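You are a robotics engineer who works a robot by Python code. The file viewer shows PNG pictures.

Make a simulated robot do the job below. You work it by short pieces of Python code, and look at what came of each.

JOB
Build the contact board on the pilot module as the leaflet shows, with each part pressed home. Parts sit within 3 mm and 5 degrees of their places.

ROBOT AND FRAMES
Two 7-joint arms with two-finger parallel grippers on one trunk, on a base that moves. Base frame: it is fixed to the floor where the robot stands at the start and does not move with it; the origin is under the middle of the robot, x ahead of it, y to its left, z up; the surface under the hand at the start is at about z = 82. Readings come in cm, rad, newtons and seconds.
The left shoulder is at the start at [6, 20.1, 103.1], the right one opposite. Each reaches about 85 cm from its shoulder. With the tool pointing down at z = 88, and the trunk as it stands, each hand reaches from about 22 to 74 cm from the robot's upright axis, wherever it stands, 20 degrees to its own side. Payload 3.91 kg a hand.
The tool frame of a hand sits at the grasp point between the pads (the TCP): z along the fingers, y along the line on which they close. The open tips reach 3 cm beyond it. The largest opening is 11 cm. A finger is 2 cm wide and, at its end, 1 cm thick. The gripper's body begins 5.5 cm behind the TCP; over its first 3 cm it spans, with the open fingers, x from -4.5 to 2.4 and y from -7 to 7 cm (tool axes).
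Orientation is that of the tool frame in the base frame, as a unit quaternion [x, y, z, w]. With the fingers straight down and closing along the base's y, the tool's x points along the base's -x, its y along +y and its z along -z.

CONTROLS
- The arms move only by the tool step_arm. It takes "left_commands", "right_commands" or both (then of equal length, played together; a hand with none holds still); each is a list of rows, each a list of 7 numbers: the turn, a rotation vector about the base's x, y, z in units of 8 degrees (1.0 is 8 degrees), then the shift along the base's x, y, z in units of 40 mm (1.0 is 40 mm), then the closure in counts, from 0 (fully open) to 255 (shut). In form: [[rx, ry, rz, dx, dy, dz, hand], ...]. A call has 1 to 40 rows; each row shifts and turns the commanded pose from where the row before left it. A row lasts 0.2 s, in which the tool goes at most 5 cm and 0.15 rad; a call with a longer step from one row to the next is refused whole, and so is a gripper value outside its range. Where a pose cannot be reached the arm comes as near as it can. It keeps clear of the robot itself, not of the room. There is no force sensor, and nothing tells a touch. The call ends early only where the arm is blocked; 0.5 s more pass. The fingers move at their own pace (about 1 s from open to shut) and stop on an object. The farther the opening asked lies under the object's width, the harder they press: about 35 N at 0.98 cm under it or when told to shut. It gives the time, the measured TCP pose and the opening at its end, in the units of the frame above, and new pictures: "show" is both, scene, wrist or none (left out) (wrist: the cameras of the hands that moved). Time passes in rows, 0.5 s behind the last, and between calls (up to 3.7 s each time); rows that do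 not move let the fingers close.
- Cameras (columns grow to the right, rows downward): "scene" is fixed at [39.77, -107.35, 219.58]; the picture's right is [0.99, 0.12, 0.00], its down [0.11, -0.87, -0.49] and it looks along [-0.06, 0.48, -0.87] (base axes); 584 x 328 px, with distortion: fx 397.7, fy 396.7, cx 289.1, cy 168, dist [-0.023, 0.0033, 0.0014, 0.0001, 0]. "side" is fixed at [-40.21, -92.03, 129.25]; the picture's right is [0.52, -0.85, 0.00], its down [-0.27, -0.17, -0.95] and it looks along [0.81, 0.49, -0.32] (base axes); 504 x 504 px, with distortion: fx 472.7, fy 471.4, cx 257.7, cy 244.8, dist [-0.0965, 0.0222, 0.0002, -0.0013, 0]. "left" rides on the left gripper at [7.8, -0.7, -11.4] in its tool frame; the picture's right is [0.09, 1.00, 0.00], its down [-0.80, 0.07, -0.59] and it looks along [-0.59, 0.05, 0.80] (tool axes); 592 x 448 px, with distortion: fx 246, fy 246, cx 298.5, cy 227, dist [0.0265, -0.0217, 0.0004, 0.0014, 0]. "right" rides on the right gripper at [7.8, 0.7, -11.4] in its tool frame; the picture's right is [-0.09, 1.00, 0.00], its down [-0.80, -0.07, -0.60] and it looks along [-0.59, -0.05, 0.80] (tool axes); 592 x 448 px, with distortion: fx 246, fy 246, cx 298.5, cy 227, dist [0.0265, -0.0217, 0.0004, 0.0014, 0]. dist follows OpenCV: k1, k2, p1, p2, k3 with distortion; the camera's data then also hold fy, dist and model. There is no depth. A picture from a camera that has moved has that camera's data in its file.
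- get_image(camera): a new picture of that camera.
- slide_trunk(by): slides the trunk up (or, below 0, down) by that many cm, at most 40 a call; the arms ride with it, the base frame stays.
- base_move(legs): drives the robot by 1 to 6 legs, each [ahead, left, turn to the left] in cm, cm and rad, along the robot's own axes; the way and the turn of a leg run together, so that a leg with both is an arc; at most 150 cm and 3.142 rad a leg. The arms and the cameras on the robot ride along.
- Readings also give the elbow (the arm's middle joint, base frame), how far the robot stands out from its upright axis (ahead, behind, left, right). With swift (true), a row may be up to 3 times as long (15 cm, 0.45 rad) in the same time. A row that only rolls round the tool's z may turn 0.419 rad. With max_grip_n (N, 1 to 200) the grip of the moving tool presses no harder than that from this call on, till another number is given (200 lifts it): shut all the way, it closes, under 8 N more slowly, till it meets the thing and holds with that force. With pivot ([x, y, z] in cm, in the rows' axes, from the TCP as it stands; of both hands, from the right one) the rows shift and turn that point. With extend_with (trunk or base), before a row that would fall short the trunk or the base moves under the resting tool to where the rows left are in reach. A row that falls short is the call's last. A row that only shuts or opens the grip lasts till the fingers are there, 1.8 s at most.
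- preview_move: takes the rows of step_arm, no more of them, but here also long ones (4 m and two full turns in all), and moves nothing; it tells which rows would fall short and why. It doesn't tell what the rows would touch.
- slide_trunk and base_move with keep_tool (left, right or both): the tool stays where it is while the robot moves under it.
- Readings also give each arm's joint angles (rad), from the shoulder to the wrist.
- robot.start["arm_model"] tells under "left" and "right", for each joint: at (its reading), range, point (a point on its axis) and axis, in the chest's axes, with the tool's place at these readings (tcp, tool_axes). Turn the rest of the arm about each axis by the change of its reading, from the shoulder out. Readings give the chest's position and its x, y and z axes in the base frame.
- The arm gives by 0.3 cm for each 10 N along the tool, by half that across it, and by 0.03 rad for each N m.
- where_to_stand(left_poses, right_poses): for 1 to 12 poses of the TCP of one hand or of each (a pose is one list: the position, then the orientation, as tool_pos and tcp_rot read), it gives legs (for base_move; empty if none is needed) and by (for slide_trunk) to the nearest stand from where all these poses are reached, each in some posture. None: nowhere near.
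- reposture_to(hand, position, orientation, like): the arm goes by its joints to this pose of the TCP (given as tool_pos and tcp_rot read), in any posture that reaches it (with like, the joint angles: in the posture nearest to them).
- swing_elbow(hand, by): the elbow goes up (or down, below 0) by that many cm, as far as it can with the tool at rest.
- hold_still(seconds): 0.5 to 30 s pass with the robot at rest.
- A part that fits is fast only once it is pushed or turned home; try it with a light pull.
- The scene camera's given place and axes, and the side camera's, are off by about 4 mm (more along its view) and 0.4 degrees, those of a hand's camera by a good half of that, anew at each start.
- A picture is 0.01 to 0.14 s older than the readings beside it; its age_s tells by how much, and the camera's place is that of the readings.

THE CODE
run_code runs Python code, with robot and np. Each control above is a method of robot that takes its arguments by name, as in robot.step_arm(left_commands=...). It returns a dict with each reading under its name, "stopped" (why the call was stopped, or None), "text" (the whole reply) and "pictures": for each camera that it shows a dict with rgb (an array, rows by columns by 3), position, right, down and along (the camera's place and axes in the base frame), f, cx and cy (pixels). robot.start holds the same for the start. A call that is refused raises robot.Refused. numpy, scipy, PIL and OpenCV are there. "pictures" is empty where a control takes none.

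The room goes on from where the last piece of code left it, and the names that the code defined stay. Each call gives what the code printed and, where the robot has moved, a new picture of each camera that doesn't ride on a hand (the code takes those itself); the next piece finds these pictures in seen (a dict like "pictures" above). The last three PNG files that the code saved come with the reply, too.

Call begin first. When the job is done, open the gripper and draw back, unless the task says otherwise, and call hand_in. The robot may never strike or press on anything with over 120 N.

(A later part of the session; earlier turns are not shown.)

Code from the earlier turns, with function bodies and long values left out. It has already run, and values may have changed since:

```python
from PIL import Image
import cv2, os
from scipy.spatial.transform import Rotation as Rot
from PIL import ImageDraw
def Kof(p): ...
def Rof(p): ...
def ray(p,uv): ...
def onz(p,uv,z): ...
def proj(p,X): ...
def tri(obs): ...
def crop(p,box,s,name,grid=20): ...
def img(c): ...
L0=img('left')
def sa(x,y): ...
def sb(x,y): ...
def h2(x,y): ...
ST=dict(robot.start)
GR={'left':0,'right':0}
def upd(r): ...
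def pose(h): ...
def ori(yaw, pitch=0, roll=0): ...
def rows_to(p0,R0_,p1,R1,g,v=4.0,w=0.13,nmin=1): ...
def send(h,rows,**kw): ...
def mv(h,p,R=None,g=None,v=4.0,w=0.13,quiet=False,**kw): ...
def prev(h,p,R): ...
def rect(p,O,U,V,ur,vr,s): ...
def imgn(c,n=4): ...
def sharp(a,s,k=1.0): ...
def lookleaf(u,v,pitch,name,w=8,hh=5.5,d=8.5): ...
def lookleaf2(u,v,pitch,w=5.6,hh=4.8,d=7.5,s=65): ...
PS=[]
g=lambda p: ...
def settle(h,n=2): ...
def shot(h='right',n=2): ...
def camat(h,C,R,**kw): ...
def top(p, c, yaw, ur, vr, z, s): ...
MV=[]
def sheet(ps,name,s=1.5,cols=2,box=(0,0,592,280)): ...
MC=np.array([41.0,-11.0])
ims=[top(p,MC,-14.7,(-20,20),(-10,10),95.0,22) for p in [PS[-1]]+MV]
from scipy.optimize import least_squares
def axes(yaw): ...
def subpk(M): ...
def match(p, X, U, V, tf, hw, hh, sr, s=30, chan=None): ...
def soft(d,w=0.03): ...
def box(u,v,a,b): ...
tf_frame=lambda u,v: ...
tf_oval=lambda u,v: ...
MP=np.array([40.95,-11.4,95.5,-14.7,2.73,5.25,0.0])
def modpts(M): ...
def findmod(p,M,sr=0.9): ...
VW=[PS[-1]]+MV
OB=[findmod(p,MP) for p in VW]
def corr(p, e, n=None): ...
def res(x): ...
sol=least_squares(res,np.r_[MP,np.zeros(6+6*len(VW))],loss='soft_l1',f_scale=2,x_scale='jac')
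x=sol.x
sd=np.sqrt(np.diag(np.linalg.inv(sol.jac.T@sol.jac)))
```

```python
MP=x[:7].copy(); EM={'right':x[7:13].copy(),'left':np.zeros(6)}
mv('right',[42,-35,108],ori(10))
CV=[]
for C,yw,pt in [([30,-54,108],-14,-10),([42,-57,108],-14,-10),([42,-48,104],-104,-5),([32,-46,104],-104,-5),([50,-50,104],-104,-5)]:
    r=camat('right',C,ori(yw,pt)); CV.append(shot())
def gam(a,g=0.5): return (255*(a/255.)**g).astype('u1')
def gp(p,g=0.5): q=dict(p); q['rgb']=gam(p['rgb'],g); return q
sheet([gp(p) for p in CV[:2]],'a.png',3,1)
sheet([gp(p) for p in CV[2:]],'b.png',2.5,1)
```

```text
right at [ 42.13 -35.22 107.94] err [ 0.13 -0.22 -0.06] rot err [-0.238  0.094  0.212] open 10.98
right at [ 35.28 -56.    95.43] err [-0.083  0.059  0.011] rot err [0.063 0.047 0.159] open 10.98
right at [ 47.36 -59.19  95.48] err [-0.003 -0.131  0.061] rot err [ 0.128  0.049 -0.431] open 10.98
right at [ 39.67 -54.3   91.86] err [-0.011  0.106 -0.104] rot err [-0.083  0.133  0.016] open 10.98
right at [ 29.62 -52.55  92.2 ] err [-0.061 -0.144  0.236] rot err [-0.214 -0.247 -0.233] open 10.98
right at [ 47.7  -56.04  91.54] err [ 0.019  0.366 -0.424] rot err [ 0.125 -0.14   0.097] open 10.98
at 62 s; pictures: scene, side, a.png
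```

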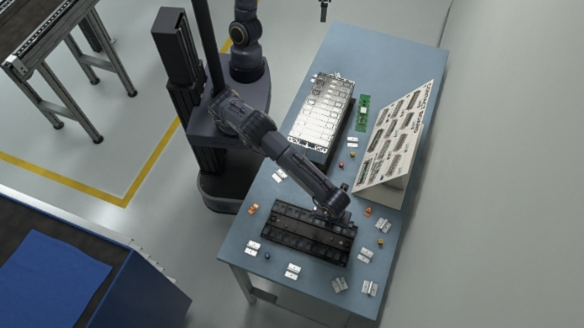

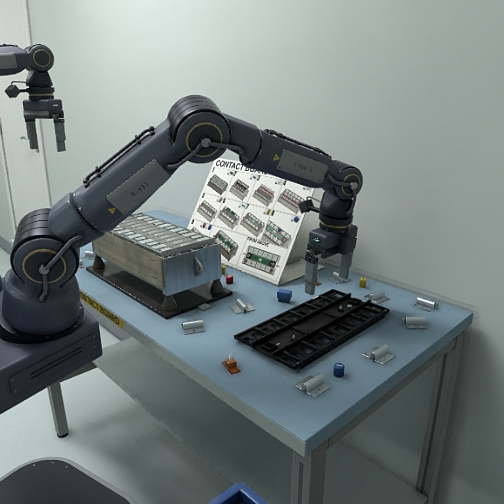

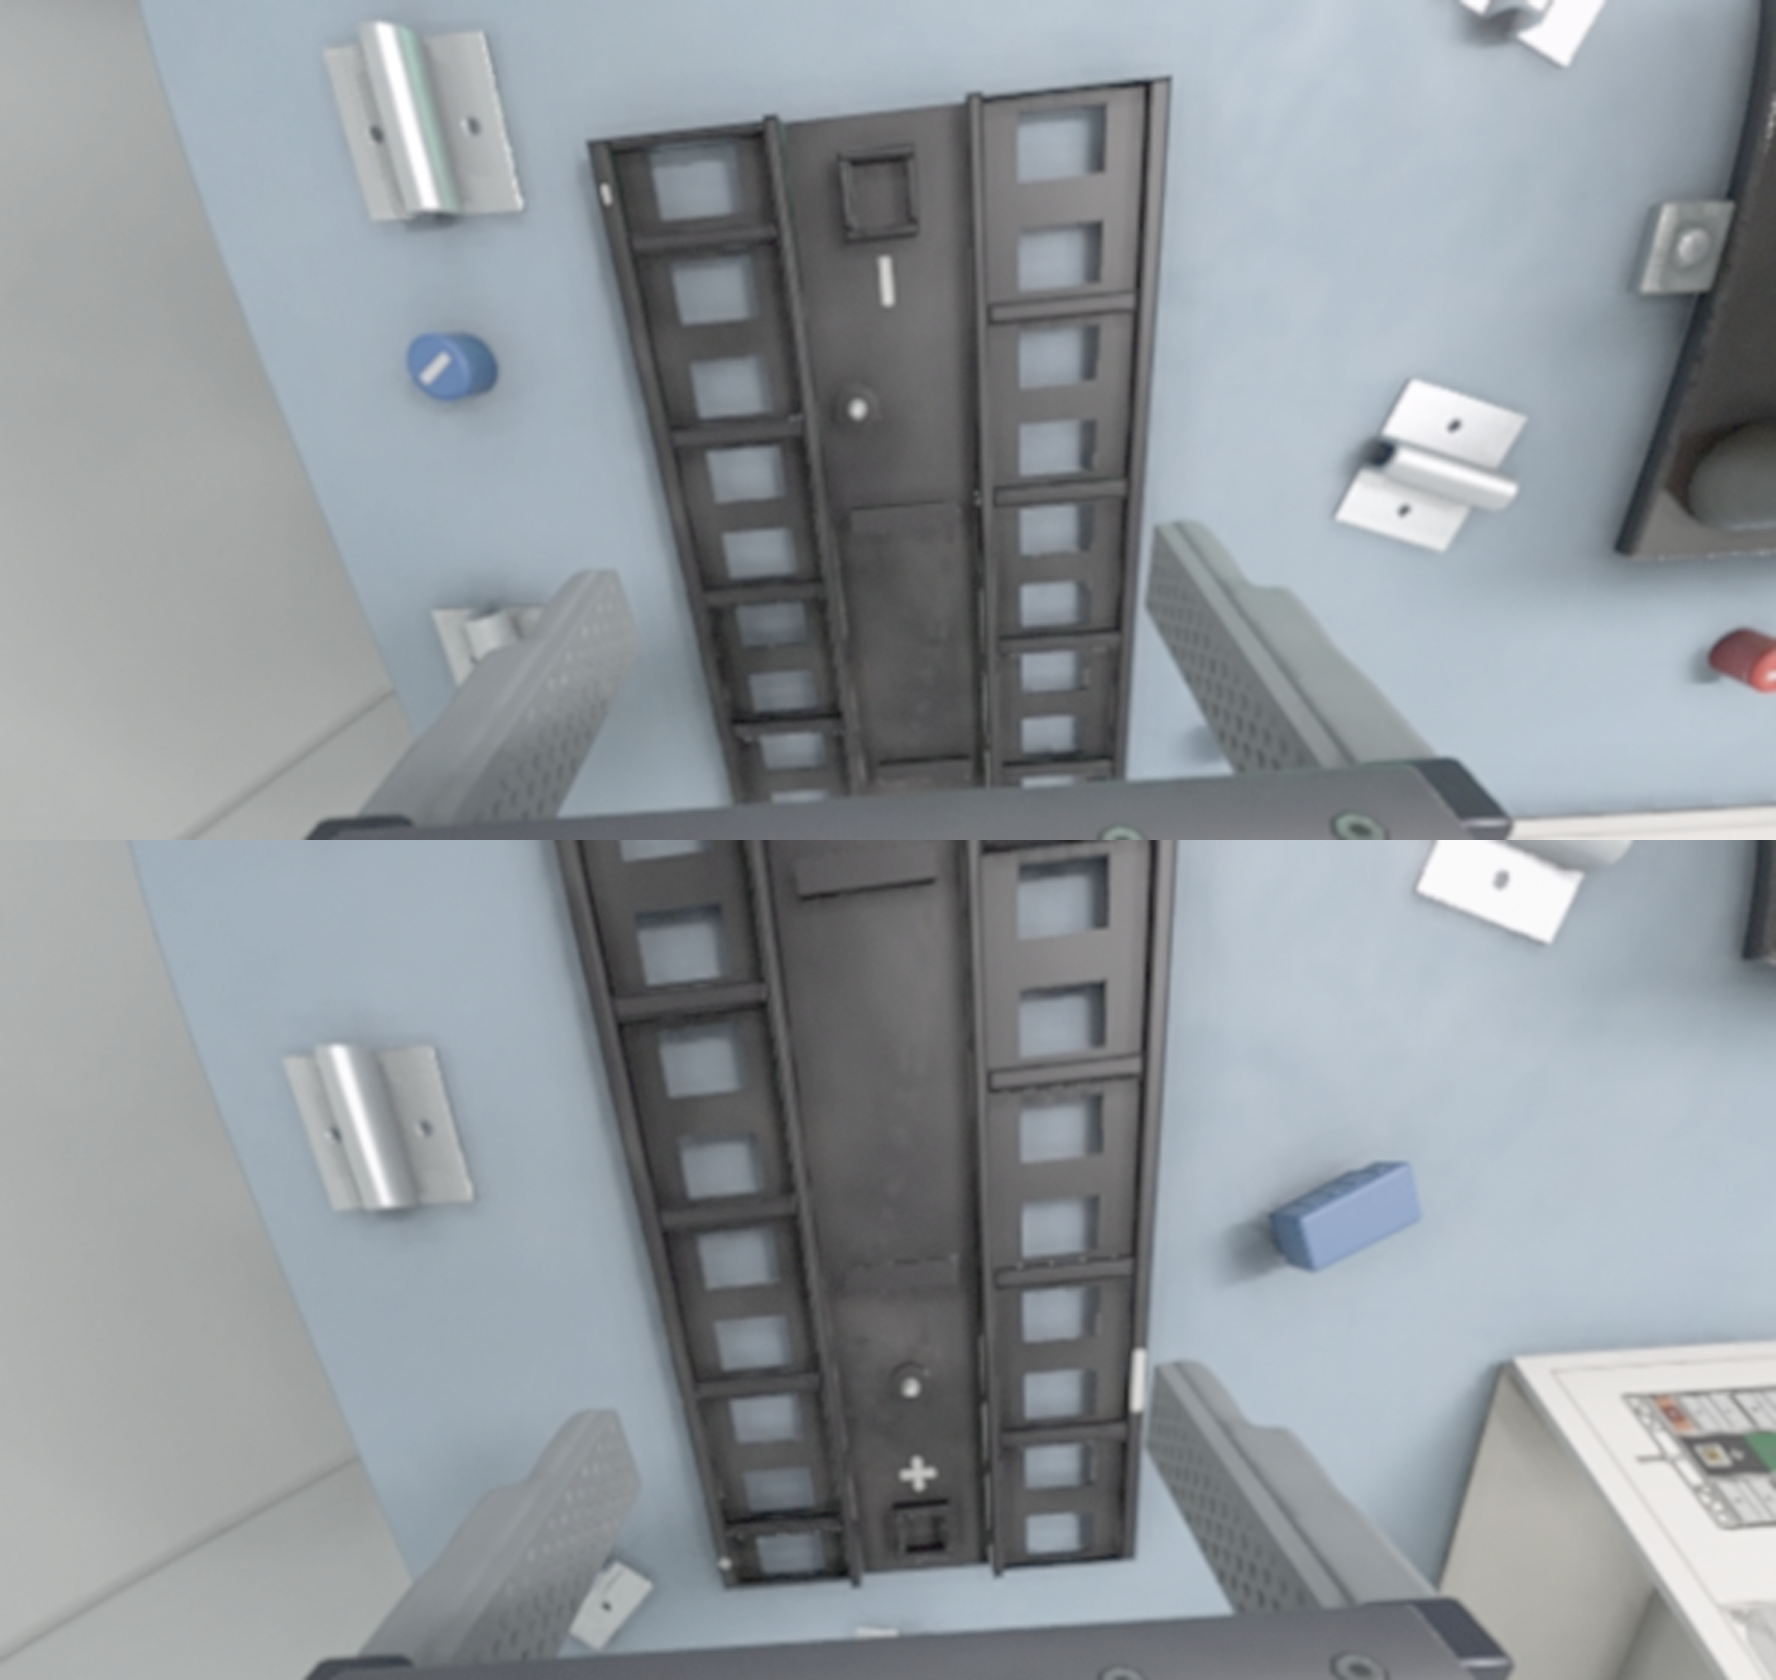

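View /workdir/runs/start0/b.png

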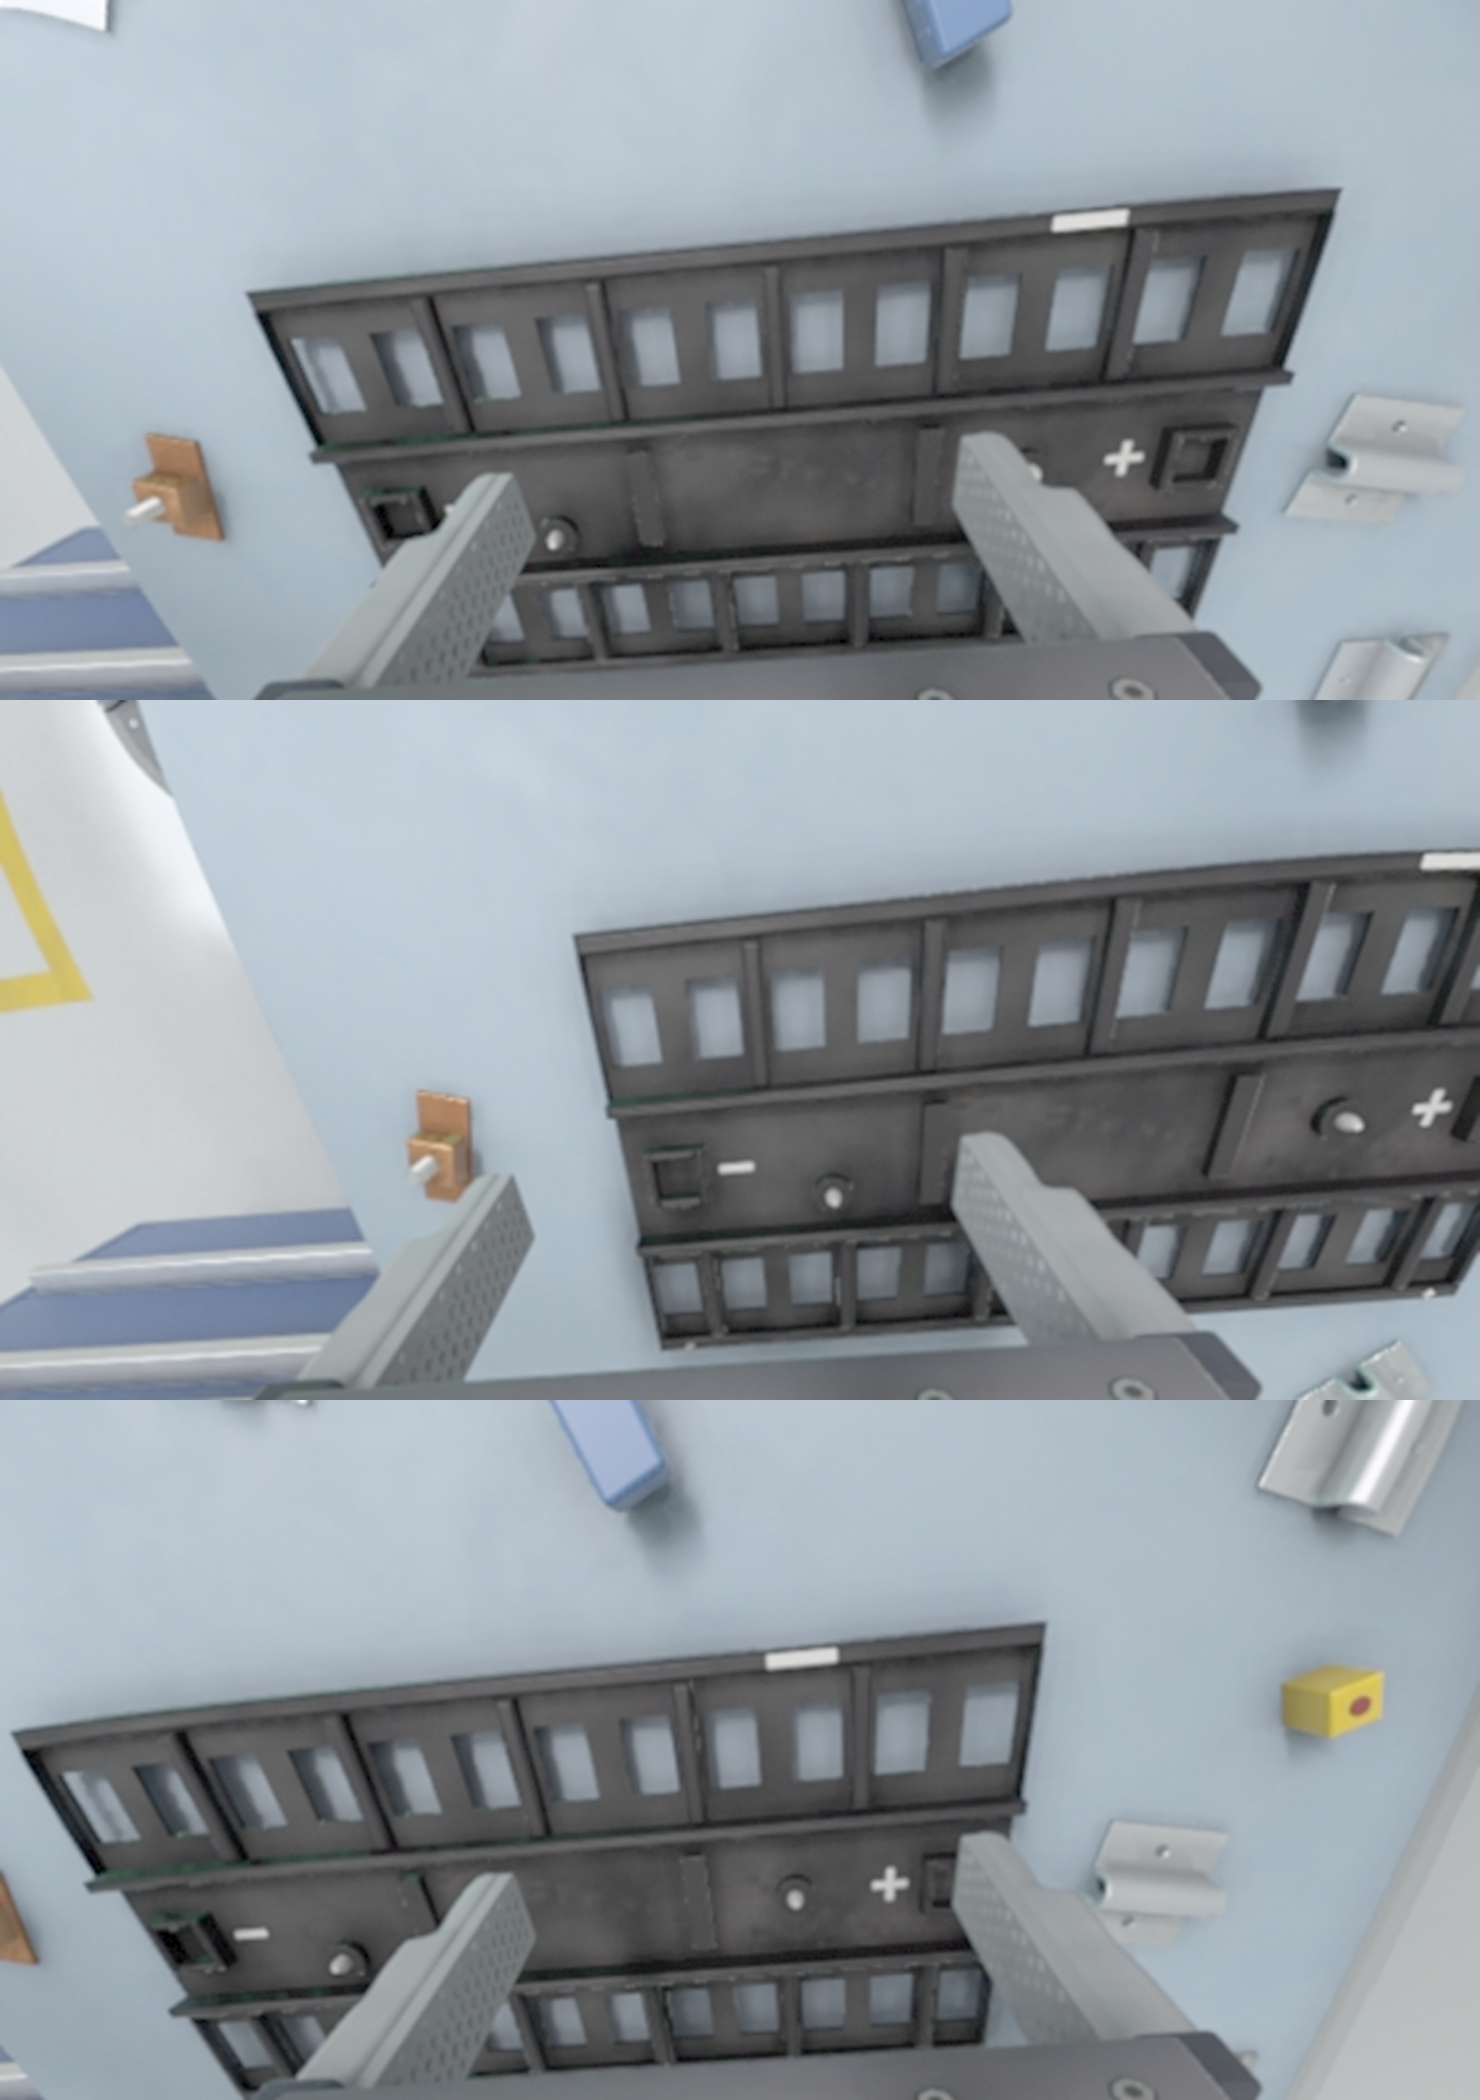

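```python
def cc(p): return corr(p,EM[p.get('hand','right')])
def BA(views,obs,sp=0.6):
    vs=[cc(p) for p in views]; keys=list(obs)
    X0=np.array([tri([(vs[i],uv) for i,uv in obs[k]])[0] for k in keys]); n=len(vs)
    def f(x):
        qs=[corr(v,np.zeros(6),x[6*i:6*i+6]) for i,v in enumerate(vs)]; X=x[6*n:].reshape(-1,3)
        r=[(x[:6*n].reshape(-1,6)/np.r_[[0.002]*3,[0.08]*3]).ravel()]
        for j,k in enumerate(keys):
            for i,uv in obs[k]: r.append((proj(qs[i],X[j])-uv)/sp)
        return np.concatenate(r)
    s=least_squares(f,np.r_[np.zeros(6*n),X0.ravel()],loss='soft_l1',f_scale=2)
    print('rms',np.sqrt(np.mean(s.fun**2)))
    return dict(zip(keys,s.x[6*n:].reshape(-1,3))),[corr(v,np.zeros(6),s.x[6*i:6*i+6]) for i,v in enumerate(vs)]
def cvp(i,x,y):
    s,o=[(3,0),(3,840),(2.5,0),(2.5,700),(2.5,1400)][i]; return (i,np.array([x/s-.5,(y-o)/s-.5]))
raw={'c-+':[(0,1170,76),(2,246,292),(3,573,935),(4,10,1731)],'c++':[(1,1137,1558),(2,1342,188),(4,1047,1622)],'c--':[(0,588,142),(3,662,1350)],
'r-+':[(0,975,94),(2,312,457),(3,608,1112),(4,86,1886)],'r++':[(1,998,1575),(2,1293,378),(4,1026,1808)],'r--':[(0,770,117),(3,639,1252),(4,171,2011)],'r+-':[(1,856,1585),(2,1239,527)],
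'pinA':[(0,857,409),(2,553,540),(3,833,1197),(4,340,1966)],'pinB':[(1,911,1388),(3,1353,1123),(4,795,1898)],'plus':[(1,918,1474),(2,1124,458),(3,1432,1108),(4,889,1884)],
'minus':[(0,886,281),(3,736,1167),(4,251,1934)],'mark':[(1,1138,1380),(2,1091,220),(4,801,1658)],'s-':[(0,877,191),(3,673,1179)],'s+':[(1,922,1531),(2,1203,460)],
'stud1':[(2,130,518),(3,417,1174)],'t1a':[(2,224,540),(3,462,1200)],'t1b':[(2,146,435),(3,416,1092)],'t1c':[(2,197,439),(3,469,1098)],'bb5h':[(2,1400,426),(4,1163,1852)],'bb5i':[(2,1352,499),(4,1129,1921)]}
CP,CVq=BA(CV,{k:[cvp(*t) for t in v] for k,v in raw.items()})
c0=(CP['r-+']+CP['r++']+CP['r--']+CP['r+-'])/4; du=CP['r++']+CP['r+-']-CP['r-+']-CP['r--']; ya=np.degrees(np.arctan2(du[1],du[0])); print(c0,ya)
U,V=axes(ya+90)
for k,X in CP.items(): print(k,X,np.array([(X-c0)@U,(X-c0)@V,X[2]]))
```

```text
rms 0.4833522424735641
[ 40.513 -57.013  83.958] -13.97405555173898
c-+ [ 26.826 -45.55   83.458] [-16.05    7.819  83.458]
c++ [ 57.898 -53.251  83.428] [15.962  7.849 83.428]
c-- [ 23.109 -60.754  83.493] [-15.985  -7.832  83.493]
r-+ [ 25.646 -50.542  84.023] [-15.989   2.689  84.023]
r++ [ 56.645 -58.285  83.956] [15.962  2.662 83.956]
r-- [ 24.351 -55.763  83.982] [-15.986  -2.689  83.982]
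r+- [ 55.408 -63.463  83.872] [16.013 -2.662 83.872]
pinA [ 31.865 -56.094  83.855] [-8.613 -1.196 83.855]
pinB [ 48.778 -59.004  83.911] [ 8.502  0.064 83.911]
plus [ 52.062 -59.89   83.055] [11.903 -0.002 83.055]
minus [ 28.859 -54.138  83.064] [-12.003  -0.024  83.064]
mark [ 51.074 -51.852  83.605] [ 9.003  7.559 83.605]
s- [ 26.709 -53.635  83.593] [-14.21   -0.055  83.593]
s+ [ 54.13  -60.38   83.812] [14.028  0.021 83.812]
stud1 [ 19.023 -50.178  84.991] [-22.504   1.444  84.991]
t1a [ 17.427 -52.608  81.211] [-23.467  -1.3    81.211]
t1b [ 18.967 -48.063  82.268] [-23.069   3.483  82.268]
t1c [ 20.627 -48.835  82.252] [-21.272   3.134  82.252]
bb5h [ 61.637 -62.168  82.338] [21.744  0.098 82.338]
bb5i [ 60.489 -64.794  82.226] [21.264 -2.727 82.226]
at 62 s; pictures: none, as the robot has not moved
```

```python
ims=[top(gp(p),c0,ya+90,(-17,17),(-9,9),83.03,40) for p in [CVq[0],CVq[1],CVq[2]]]
def gridim(a,ur,vr,s,step=1,lab=2):
    im=Image.fromarray(a.copy()); d=ImageDraw.Draw(im); H,W=a.shape[:2]
    for u in np.arange(np.ceil(ur[0]/step)*step,ur[1],step):
        X=(u-ur[0])*s; d.line([X,0,X,6],fill='red'); d.line([X,H-6,X,H],fill='red'); d.text((X+2,6),'%g'%u,fill='red')
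    for v in np.arange(np.ceil(vr[0]/step)*step,vr[1],step):
        Y=(vr[1]-v)*s; d.line([0,Y,6,Y],fill='red'); d.line([W-6,Y,W,Y],fill='red'); d.text((8,Y-5),'%g'%v,fill='red')
    return np.array(im)
Image.fromarray(np.vstack([gridim(a,(-17,17),(-9,9),40) for a in ims[:2]])).save('a.png')
```

```text
at 62 s; pictures: a.png
```

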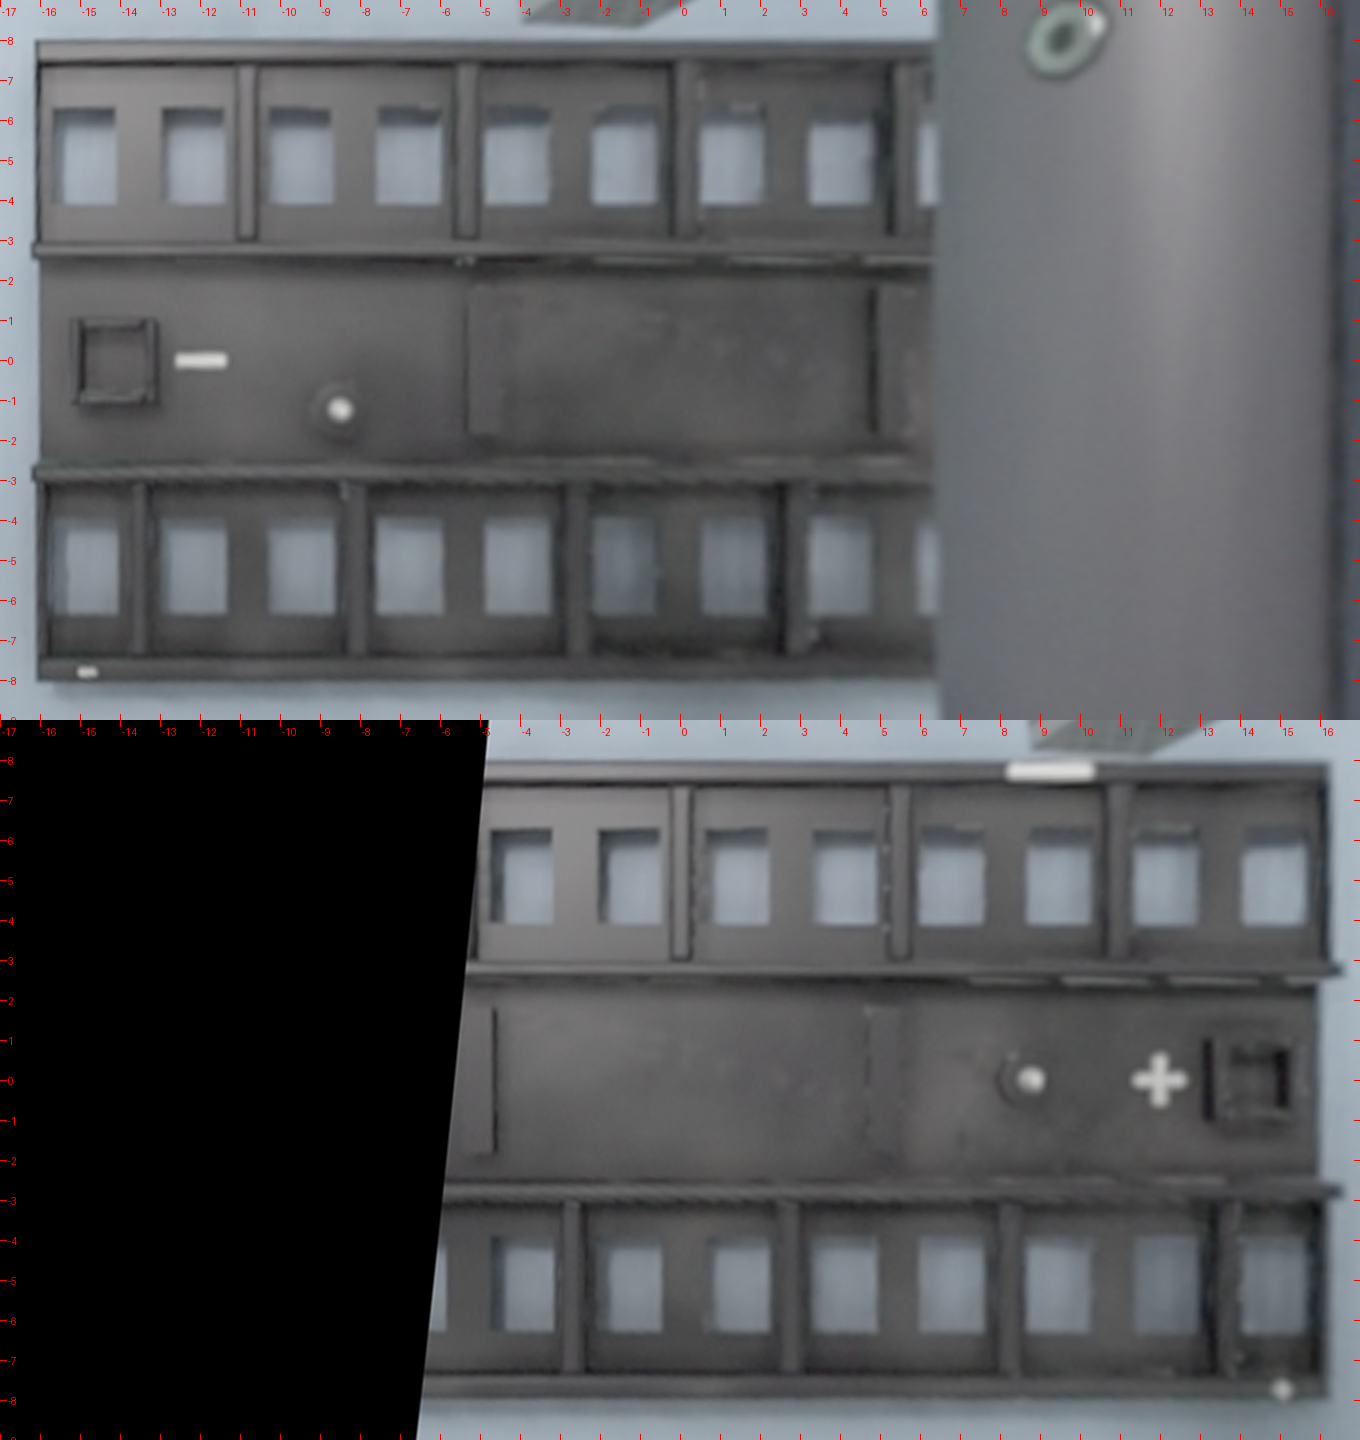

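```python
def grip(h,g,**kw):
    GR[h]=g; r=send(h,[[0,0,0,0,0,0,g]],**kw); return ST[h+'_opening']
def gw(w): return float(np.clip(255*(1-w/11.0),0,255))
mv('right',[40,-50,96],ori(-60))
mv('right',[33,-42,92],ori(-14))
FS=[]
for w in (7.5,3,0):
    print(grip('right',gw(w))); FS.append(shot()); print(FS[-1]['open'])
CAM0={'right':(np.array([7.8,0.7,-11.4])),'left':np.array([7.8,-0.7,-11.4])}
for p in VW[1:]+CV+FS:
    print(p['R'].inv().apply(p['position']-p['tcp']),(Rof(p)@p['R'].as_matrix()).ravel())
ims=[]
for p in FS:
    q=cc(p); a=cv2.resize(gam(p['rgb'])[160:280,190:410],None,fx=6,fy=6,interpolation=cv2.INTER_CUBIC)
    for sy in(-1,1):
        for X in [(1,0,3),(-1,0,3),(1,1,3),(1,0,0),(-1,0,0),(1,0,2)]:
            uv=proj(q,p['tcp']+p['R'].apply([X[0],sy*(p['open']/2+X[1]),X[2]]))
            cv2.circle(a,(int((uv[0]-190+.5)*6),int((uv[1]-160+.5)*6)),3,(255,0,0),-1)
    ims.append(a)
Image.fromarray(np.vstack([a[:560] for a in ims])).save('a.png')
```

```text
right at [ 39.82 -50.15  96.26] err [-0.18 -0.15  0.26] rot err [-0.271 -0.24   0.254] open 10.98
right at [ 33.24 -42.1   92.05] err [ 0.24 -0.1   0.05] rot err [-0.072  0.355 -0.009] open 10.98
7.49
7.49
2.98
2.98
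0.0
0.0
[  7.691   0.618 -11.41 ] [-0.087  0.996  0.003 -0.801 -0.068 -0.595 -0.593 -0.054  0.803]
[  7.767   0.745 -11.309] [-0.087  0.996  0.    -0.8   -0.07  -0.596 -0.594 -0.052  0.803]
[  7.672   0.716 -11.306] [-0.087  0.996  0.001 -0.8   -0.069 -0.596 -0.593 -0.053  0.803]
[  7.642   0.684 -11.231] [-0.089  0.996  0.    -0.8   -0.071 -0.596 -0.594 -0.053  0.803]
[  7.844   0.61  -11.384] [-0.086  0.996 -0.001 -0.802 -0.07  -0.593 -0.591 -0.05   0.805]
[  7.719   0.758 -11.421] [-0.087  0.996 -0.002 -0.801 -0.071 -0.595 -0.593 -0.05   0.804]
[  7.9     0.523 -11.376] [-0.086  0.996 -0.001 -0.802 -0.07  -0.594 -0.592 -0.05   0.805]
[  7.722   0.601 -11.571] [-0.089  0.996 -0.003 -0.8   -0.073 -0.596 -0.594 -0.051  0.803]
[  7.67    0.672 -11.22 ] [-0.088  0.996 -0.    -0.8   -0.071 -0.596 -0.594 -0.052  0.803]
[  7.741   0.694 -11.326] [-0.088  0.996 -0.002 -0.8   -0.072 -0.596 -0.594 -0.05   0.803]
[  7.766   0.645 -11.278] [-0.088  0.996  0.001 -0.801 -0.07  -0.595 -0.592 -0.053  0.804]
[  7.692   0.767 -11.541] [-0.088  0.996 -0.001 -0.801 -0.071 -0.594 -0.592 -0.052  0.804]
[  7.813   0.787 -11.368] [-0.089  0.996 -0.001 -0.801 -0.073 -0.594 -0.592 -0.052  0.804]
[  7.741   0.828 -11.133] [-0.091  0.996 -0.001 -0.802 -0.074 -0.593 -0.591 -0.053  0.805]
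[  7.779   0.849 -11.336] [-0.09   0.996 -0.    -0.803 -0.073 -0.591 -0.589 -0.053  0.807]
at 70 s; pictures: scene, side, a.png
```

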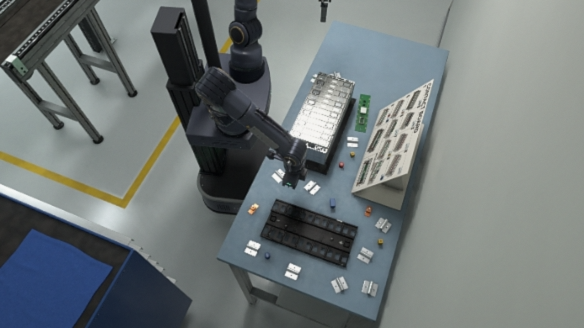

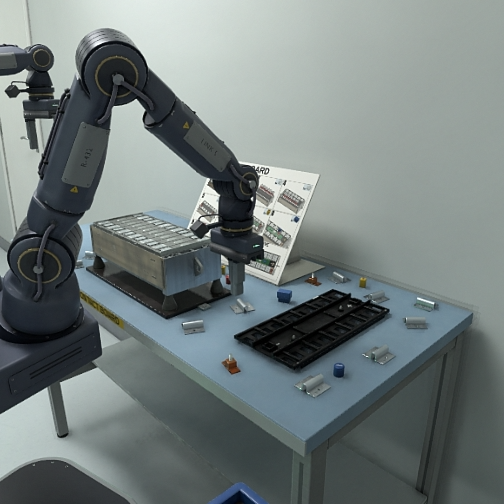

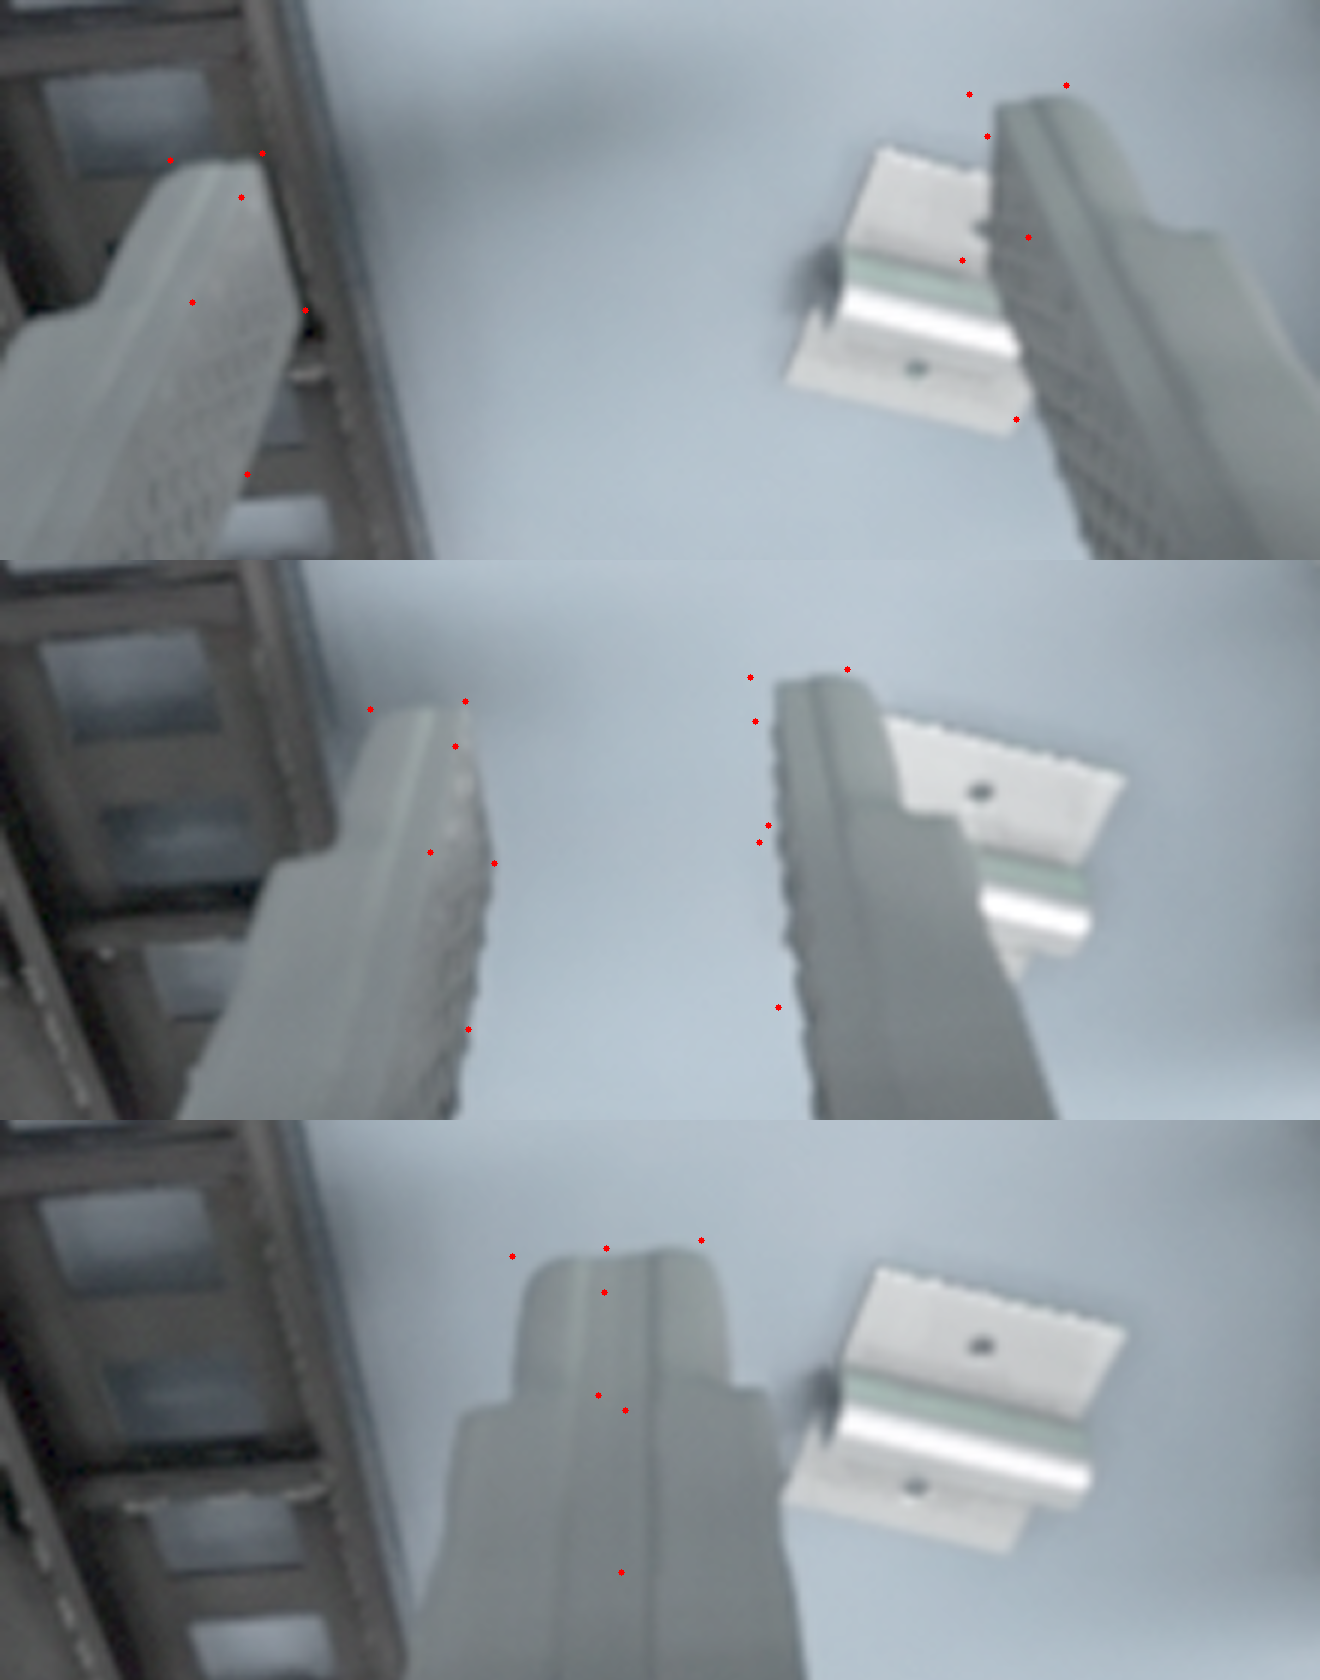

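```python
mv('right',[33,-42,86],ori(-14),v=2)
TT=[]
for i in range(8):
    r=send('right',[[0,0,0,0,0,-0.05,255],[0,0,0,0,0,0,255]])
    p=img('right'); TT.append(p)
    print(i,r['right_tool_pos'],r['right_tcp_rot'],np.round(p['position'],2),r['chest position'],r['stopped'])
for i in range(3):
    r=send('right',[[0,0,0,0,0,0,255]]*2);p=img('right'); TT.append(p)
    print('hold',r['right_tool_pos'],np.round(p['position'],2))
for i in range(4):
    r=send('right',[[0,0,0,0,0,0.075,255],[0,0,0,0,0,0,255]]);p=img('right'); TT.append(p)
    print('up',r['right_tool_pos'],np.round(p['position'],2))
g=lambda p: cv2.cvtColor(p['rgb'],cv2.COLOR_RGB2GRAY)[120:248,330:458].astype('f4')
for i in range(1,len(TT)): print(i,np.round(cv2.phaseCorrelate(g(TT[i-1]),g(TT[i]),cv2.createHanningWindow((128,128),cv2.CV_32F))[0],2))
```

```text
right at [ 33.13 -42.03  85.96] err [ 0.13 -0.03 -0.04] rot err [ 0.142  0.214 -0.364] open 0.0
0 [32.98, -41.97, 85.72] [0.125, 0.992, 0.001, -0.001] [ 25.85 -39.47  97.  ] [0.19, -0.11, 103.18] None
1 [32.91, -41.86, 85.39] [0.125, 0.992, 0.001, -0.002] [ 25.68 -39.41  96.87] [0.2, -0.11, 103.18] None
2 [33.12, -42.02, 85.36] [0.125, 0.992, 0.001, -0.002] [ 25.7  -39.5   96.68] [0.2, -0.12, 103.18] None
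3 [33.08, -41.96, 85.14] [0.125, 0.992, 0.001, -0.002] [ 25.7  -39.38  96.51] [0.2, -0.11, 103.18] None
4 [32.92, -41.8, 85.04] [0.125, 0.992, 0.001, -0.001] [ 25.66 -39.15  96.35] [0.18, -0.1, 103.19] None
5 [32.92, -41.8, 85.04] [0.125, 0.992, 0.001, 0.0] [ 25.64 -39.14  96.33] [0.15, -0.06, 103.19] None
6 [32.92, -41.8, 85.04] [0.125, 0.992, 0.0, 0.0] [ 25.63 -39.26  96.3 ] [0.04, 0.09, 103.09] None
7 [32.92, -41.8, 85.04] [0.125, 0.992, 0.0, 0.0] [ 25.63 -39.25  96.3 ] [0.02, 0.11, 103.09] None
hold [32.92, -41.8, 85.04] [ 25.63 -39.26  96.3 ]
hold [32.92, -41.8, 85.04] [ 25.63 -39.26  96.3 ]
hold [32.92, -41.8, 85.04] [ 25.63 -39.26  96.3 ]
up [32.92, -41.8, 85.04] [ 25.64 -39.28  96.31]
up [32.99, -41.94, 85.0] [ 25.77 -39.21  96.27]
up [33.11, -41.78, 85.25] [ 25.7  -39.37  96.56]
up [33.13, -41.82, 85.65] [ 25.86 -39.13  96.93]
1 [-0.1   2.68]
2 [0.87 0.69]
3 [0.11 1.62]
4 [0.04 0.98]
5 [-0.07  0.08]
6 [0.07 0.03]
7 [ 0.1  -0.06]
8 [-0.11  0.  ]
9 [ 0.02 -0.  ]
10 [ 0.01 -0.03]
11 [-0.08 -0.13]
12 [ 0.07 -0.59]
13 [-2.04 -1.58]
14 [-0.75 -1.9 ]
at 79 s; pictures: scene, side
```

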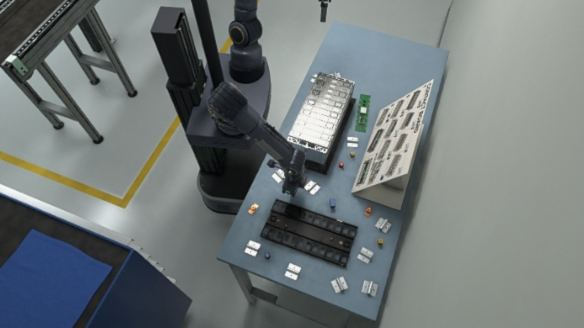

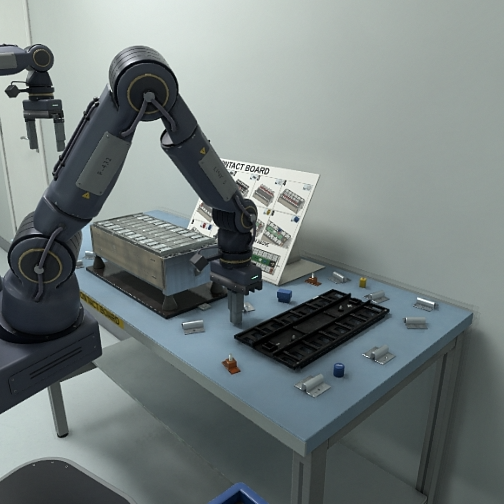

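```python
CMD={h:list(pose(h)) for h in('left','right')}
def send(h,rows,**kw):
    r=None
    for i in range(0,len(rows),40):
        rr=[[float(x) for x in q] for q in rows[i:i+40]]
        r=upd(robot.step_arm(**{h+'_commands':rr},**kw))
        for q in rr:
            CMD[h][0]=CMD[h][0]+np.array(q[3:6])*4; CMD[h][1]=Rot.from_rotvec(np.array(q[:3])*np.radians(8))*CMD[h][1]
        if r['stopped']:
            print('STOPPED',r['stopped']); CMD[h]=list(pose(h)); break
    return r
def blend(h,k=0.25):
    p1,R1=pose(h); e=p1-CMD[h][0]
    if np.linalg.norm(e)>0.6: print('!! off by',e); return
    CMD[h][0]=CMD[h][0]+k*e; CMD[h][1]=Rot.from_rotvec(k*(R1*CMD[h][1].inv()).as_rotvec())*CMD[h][1]
def mv(h,p,R=None,g=None,v=4.0,w=0.13,quiet=False,free=True,z=1,**kw):
    p0,R0_=CMD[h]
    if R is None: R=R0_
    if g is not None: GR[h]=g
    r=send(h,rows_to(p0,R0_,p,R,GR[h],v,w)+[[0]*6+[GR[h]]]*z,**kw)
    p1,R1=pose(h)
    if not quiet: print(h,'at',p1,'err',p1-np.array(p),'rot err',np.round(np.degrees((R1*R.inv()).as_rotvec()),2),'open',ST[h+'_opening'])
    if free and not r['stopped']: blend(h)
    return r
def rel(h,d,**kw): return mv(h,CMD[h][0]+np.array(d,float),**kw)
MT={'right':(np.array([7.75,0.70,-11.35]),np.array([[-0.0875,0.996,0],[-0.801,-0.070,-0.595],[-0.592,-0.052,0.804]])),
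    'left':(np.array([7.75,-0.70,-11.35]),np.array([[0.0875,0.996,0],[-0.801,0.070,-0.595],[-0.592,0.052,0.804]]))}
def toolcam(h):
    q={k:L0[k] for k in('f','fy','cx','cy','dist')}; q['position']=MT[h][0]; q['right'],q['down'],q['along']=MT[h][1]; return q
def fuse(p):
    if 'tcp' not in p: return p
    q=dict(p); h=p['hand']; Rm=p['R'].as_matrix()
    q['position']=(np.array(p['position'])+p['tcp']+Rm@MT[h][0])/2
    q['right'],q['down'],q['along']=(Rof(p)+Rof(toolcam(h))@Rm.T)/2; return q
VWf=[fuse(p) for p in VW]
FT=[((1,0,3),(190+619/6-.5,160+133/6-.5)),((1,0,3),(190+622/6-.5,160+134.5/6-.5)),((1,0,3),(190+627.5/6-.5,160+132/6-.5)),((-1,0,3),(190+645/6-.5,160+294/6-.5))]
def res(x):
    M=x[:7];e=x[7:13];r=[];P=np.array([X for t,X in modpts(M)])
    for i,(p,o) in enumerate(zip(VWf,OB)):
        n=x[13+6*i:19+6*i]; q=corr(p,e,n)
        r.append(((proj(q,P[[j for j,_ in o]])-np.array([uv for _,uv in o]))/0.25).ravel())
        r.append(n/np.r_[[0.0015]*3,[0.06]*3])
    r.append(e/np.r_[[0.004]*3,[0.22]*3]); r.append([M[6]/0.2,(M[4]-2.7)/0.002])
    q=corr(toolcam('right'),e)
    for X,uv in FT[:2]: r.append((proj(q,X)-uv)/np.array([0.4,1.0]))
    return np.concatenate(r)
sol=least_squares(res,np.r_[MP,np.zeros(6+6*len(VW))],loss='soft_l1',f_scale=2,x_scale='jac')
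x=sol.x; sd=np.sqrt(np.diag(np.linalg.inv(sol.jac.T@sol.jac)))
print(x[:7],sd[:7]);print(np.degrees(x[7:10]),x[10:13],np.degrees(sd[7:10]),sd[10:13]);print(np.c_[np.degrees(x[13:].reshape(-1,6)[:,:3]),x[13:].reshape(-1,6)[:,3:]]);print(np.sqrt(np.mean(sol.fun**2)))
MP=x[:7].copy(); EM['right']=x[7:13].copy()
def cc(p): return corr(fuse(p),EM[p.get('hand','right')])
q=corr(toolcam('right'),EM['right'])
for X,uv in FT: print(proj(q,X)-uv)
CP,CVq=BA(CV,{k:[cvp(*t) for t in v] for k,v in raw.items()})
c0=(CP['r-+']+CP['r++']+CP['r--']+CP['r+-'])/4; du=CP['r++']+CP['r+-']-CP['r-+']-CP['r--']; ya=np.degrees(np.arctan2(du[1],du[0])); print(c0,ya)
U,V=axes(ya+90)
for k,X in CP.items(): print(k,np.array([(X-c0)@U,(X-c0)@V,X[2]]))
```

```text
[ 40.91  -11.236  95.685 -14.935   2.7     5.107   0.068] [0.033 0.03  0.119 0.155 0.002 0.007 0.014]
[ 0.331 -0.03   0.059] [ 0.249 -0.133  0.238] [0.094 0.094 0.138] [0.029 0.06  0.108]
[[-0.004  0.025 -0.006  0.01   0.045  0.091]
 [-0.069 -0.037  0.181  0.037 -0.025 -0.065]
 [ 0.134 -0.041  0.041  0.052  0.041  0.114]
 [-0.063 -0.037 -0.033  0.009 -0.056 -0.024]
 [ 0.036  0.008 -0.171 -0.025  0.054 -0.096]
 [ 0.029  0.014  0.016 -0.039 -0.036  0.03 ]
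 [ 0.098  0.003  0.004 -0.021  0.005 -0.021]
 [ 0.013  0.003 -0.045 -0.021 -0.026 -0.008]]
0.9018192061099196
[ 0.226 -0.454]
[-0.274 -0.704]
[-1.191 -0.287]
[-1.08  -0.063]
rms 0.4693345742919539
[ 40.471 -56.97   83.673] -14.05623653100517
c-+ [-16.075   7.826  83.158]
c++ [15.928  7.859 83.213]
c-- [-15.988  -7.805  83.274]
r-+ [-16.009   2.689  83.737]
r++ [15.95   2.678 83.705]
r-- [-16.     -2.689  83.707]
r+- [16.06  -2.678 83.544]
pinA [-8.624 -1.198 83.568]
pinB [ 8.497  0.074 83.649]
plus [11.903  0.008 82.788]
minus [-12.02   -0.026  82.777]
mark [ 8.992  7.573 83.388]
s- [-14.226  -0.054  83.326]
s+ [14.05   0.023 83.518]
stud1 [-22.537   1.443  84.72 ]
t1a [-23.503  -1.303  80.936]
t1b [-23.101   3.49   81.999]
t1c [-21.301   3.139  81.979]
bb5h [21.705  0.125 82.092]
bb5i [21.234 -2.699 81.971]
at 79 s; pictures: none, as the robot has not moved
```

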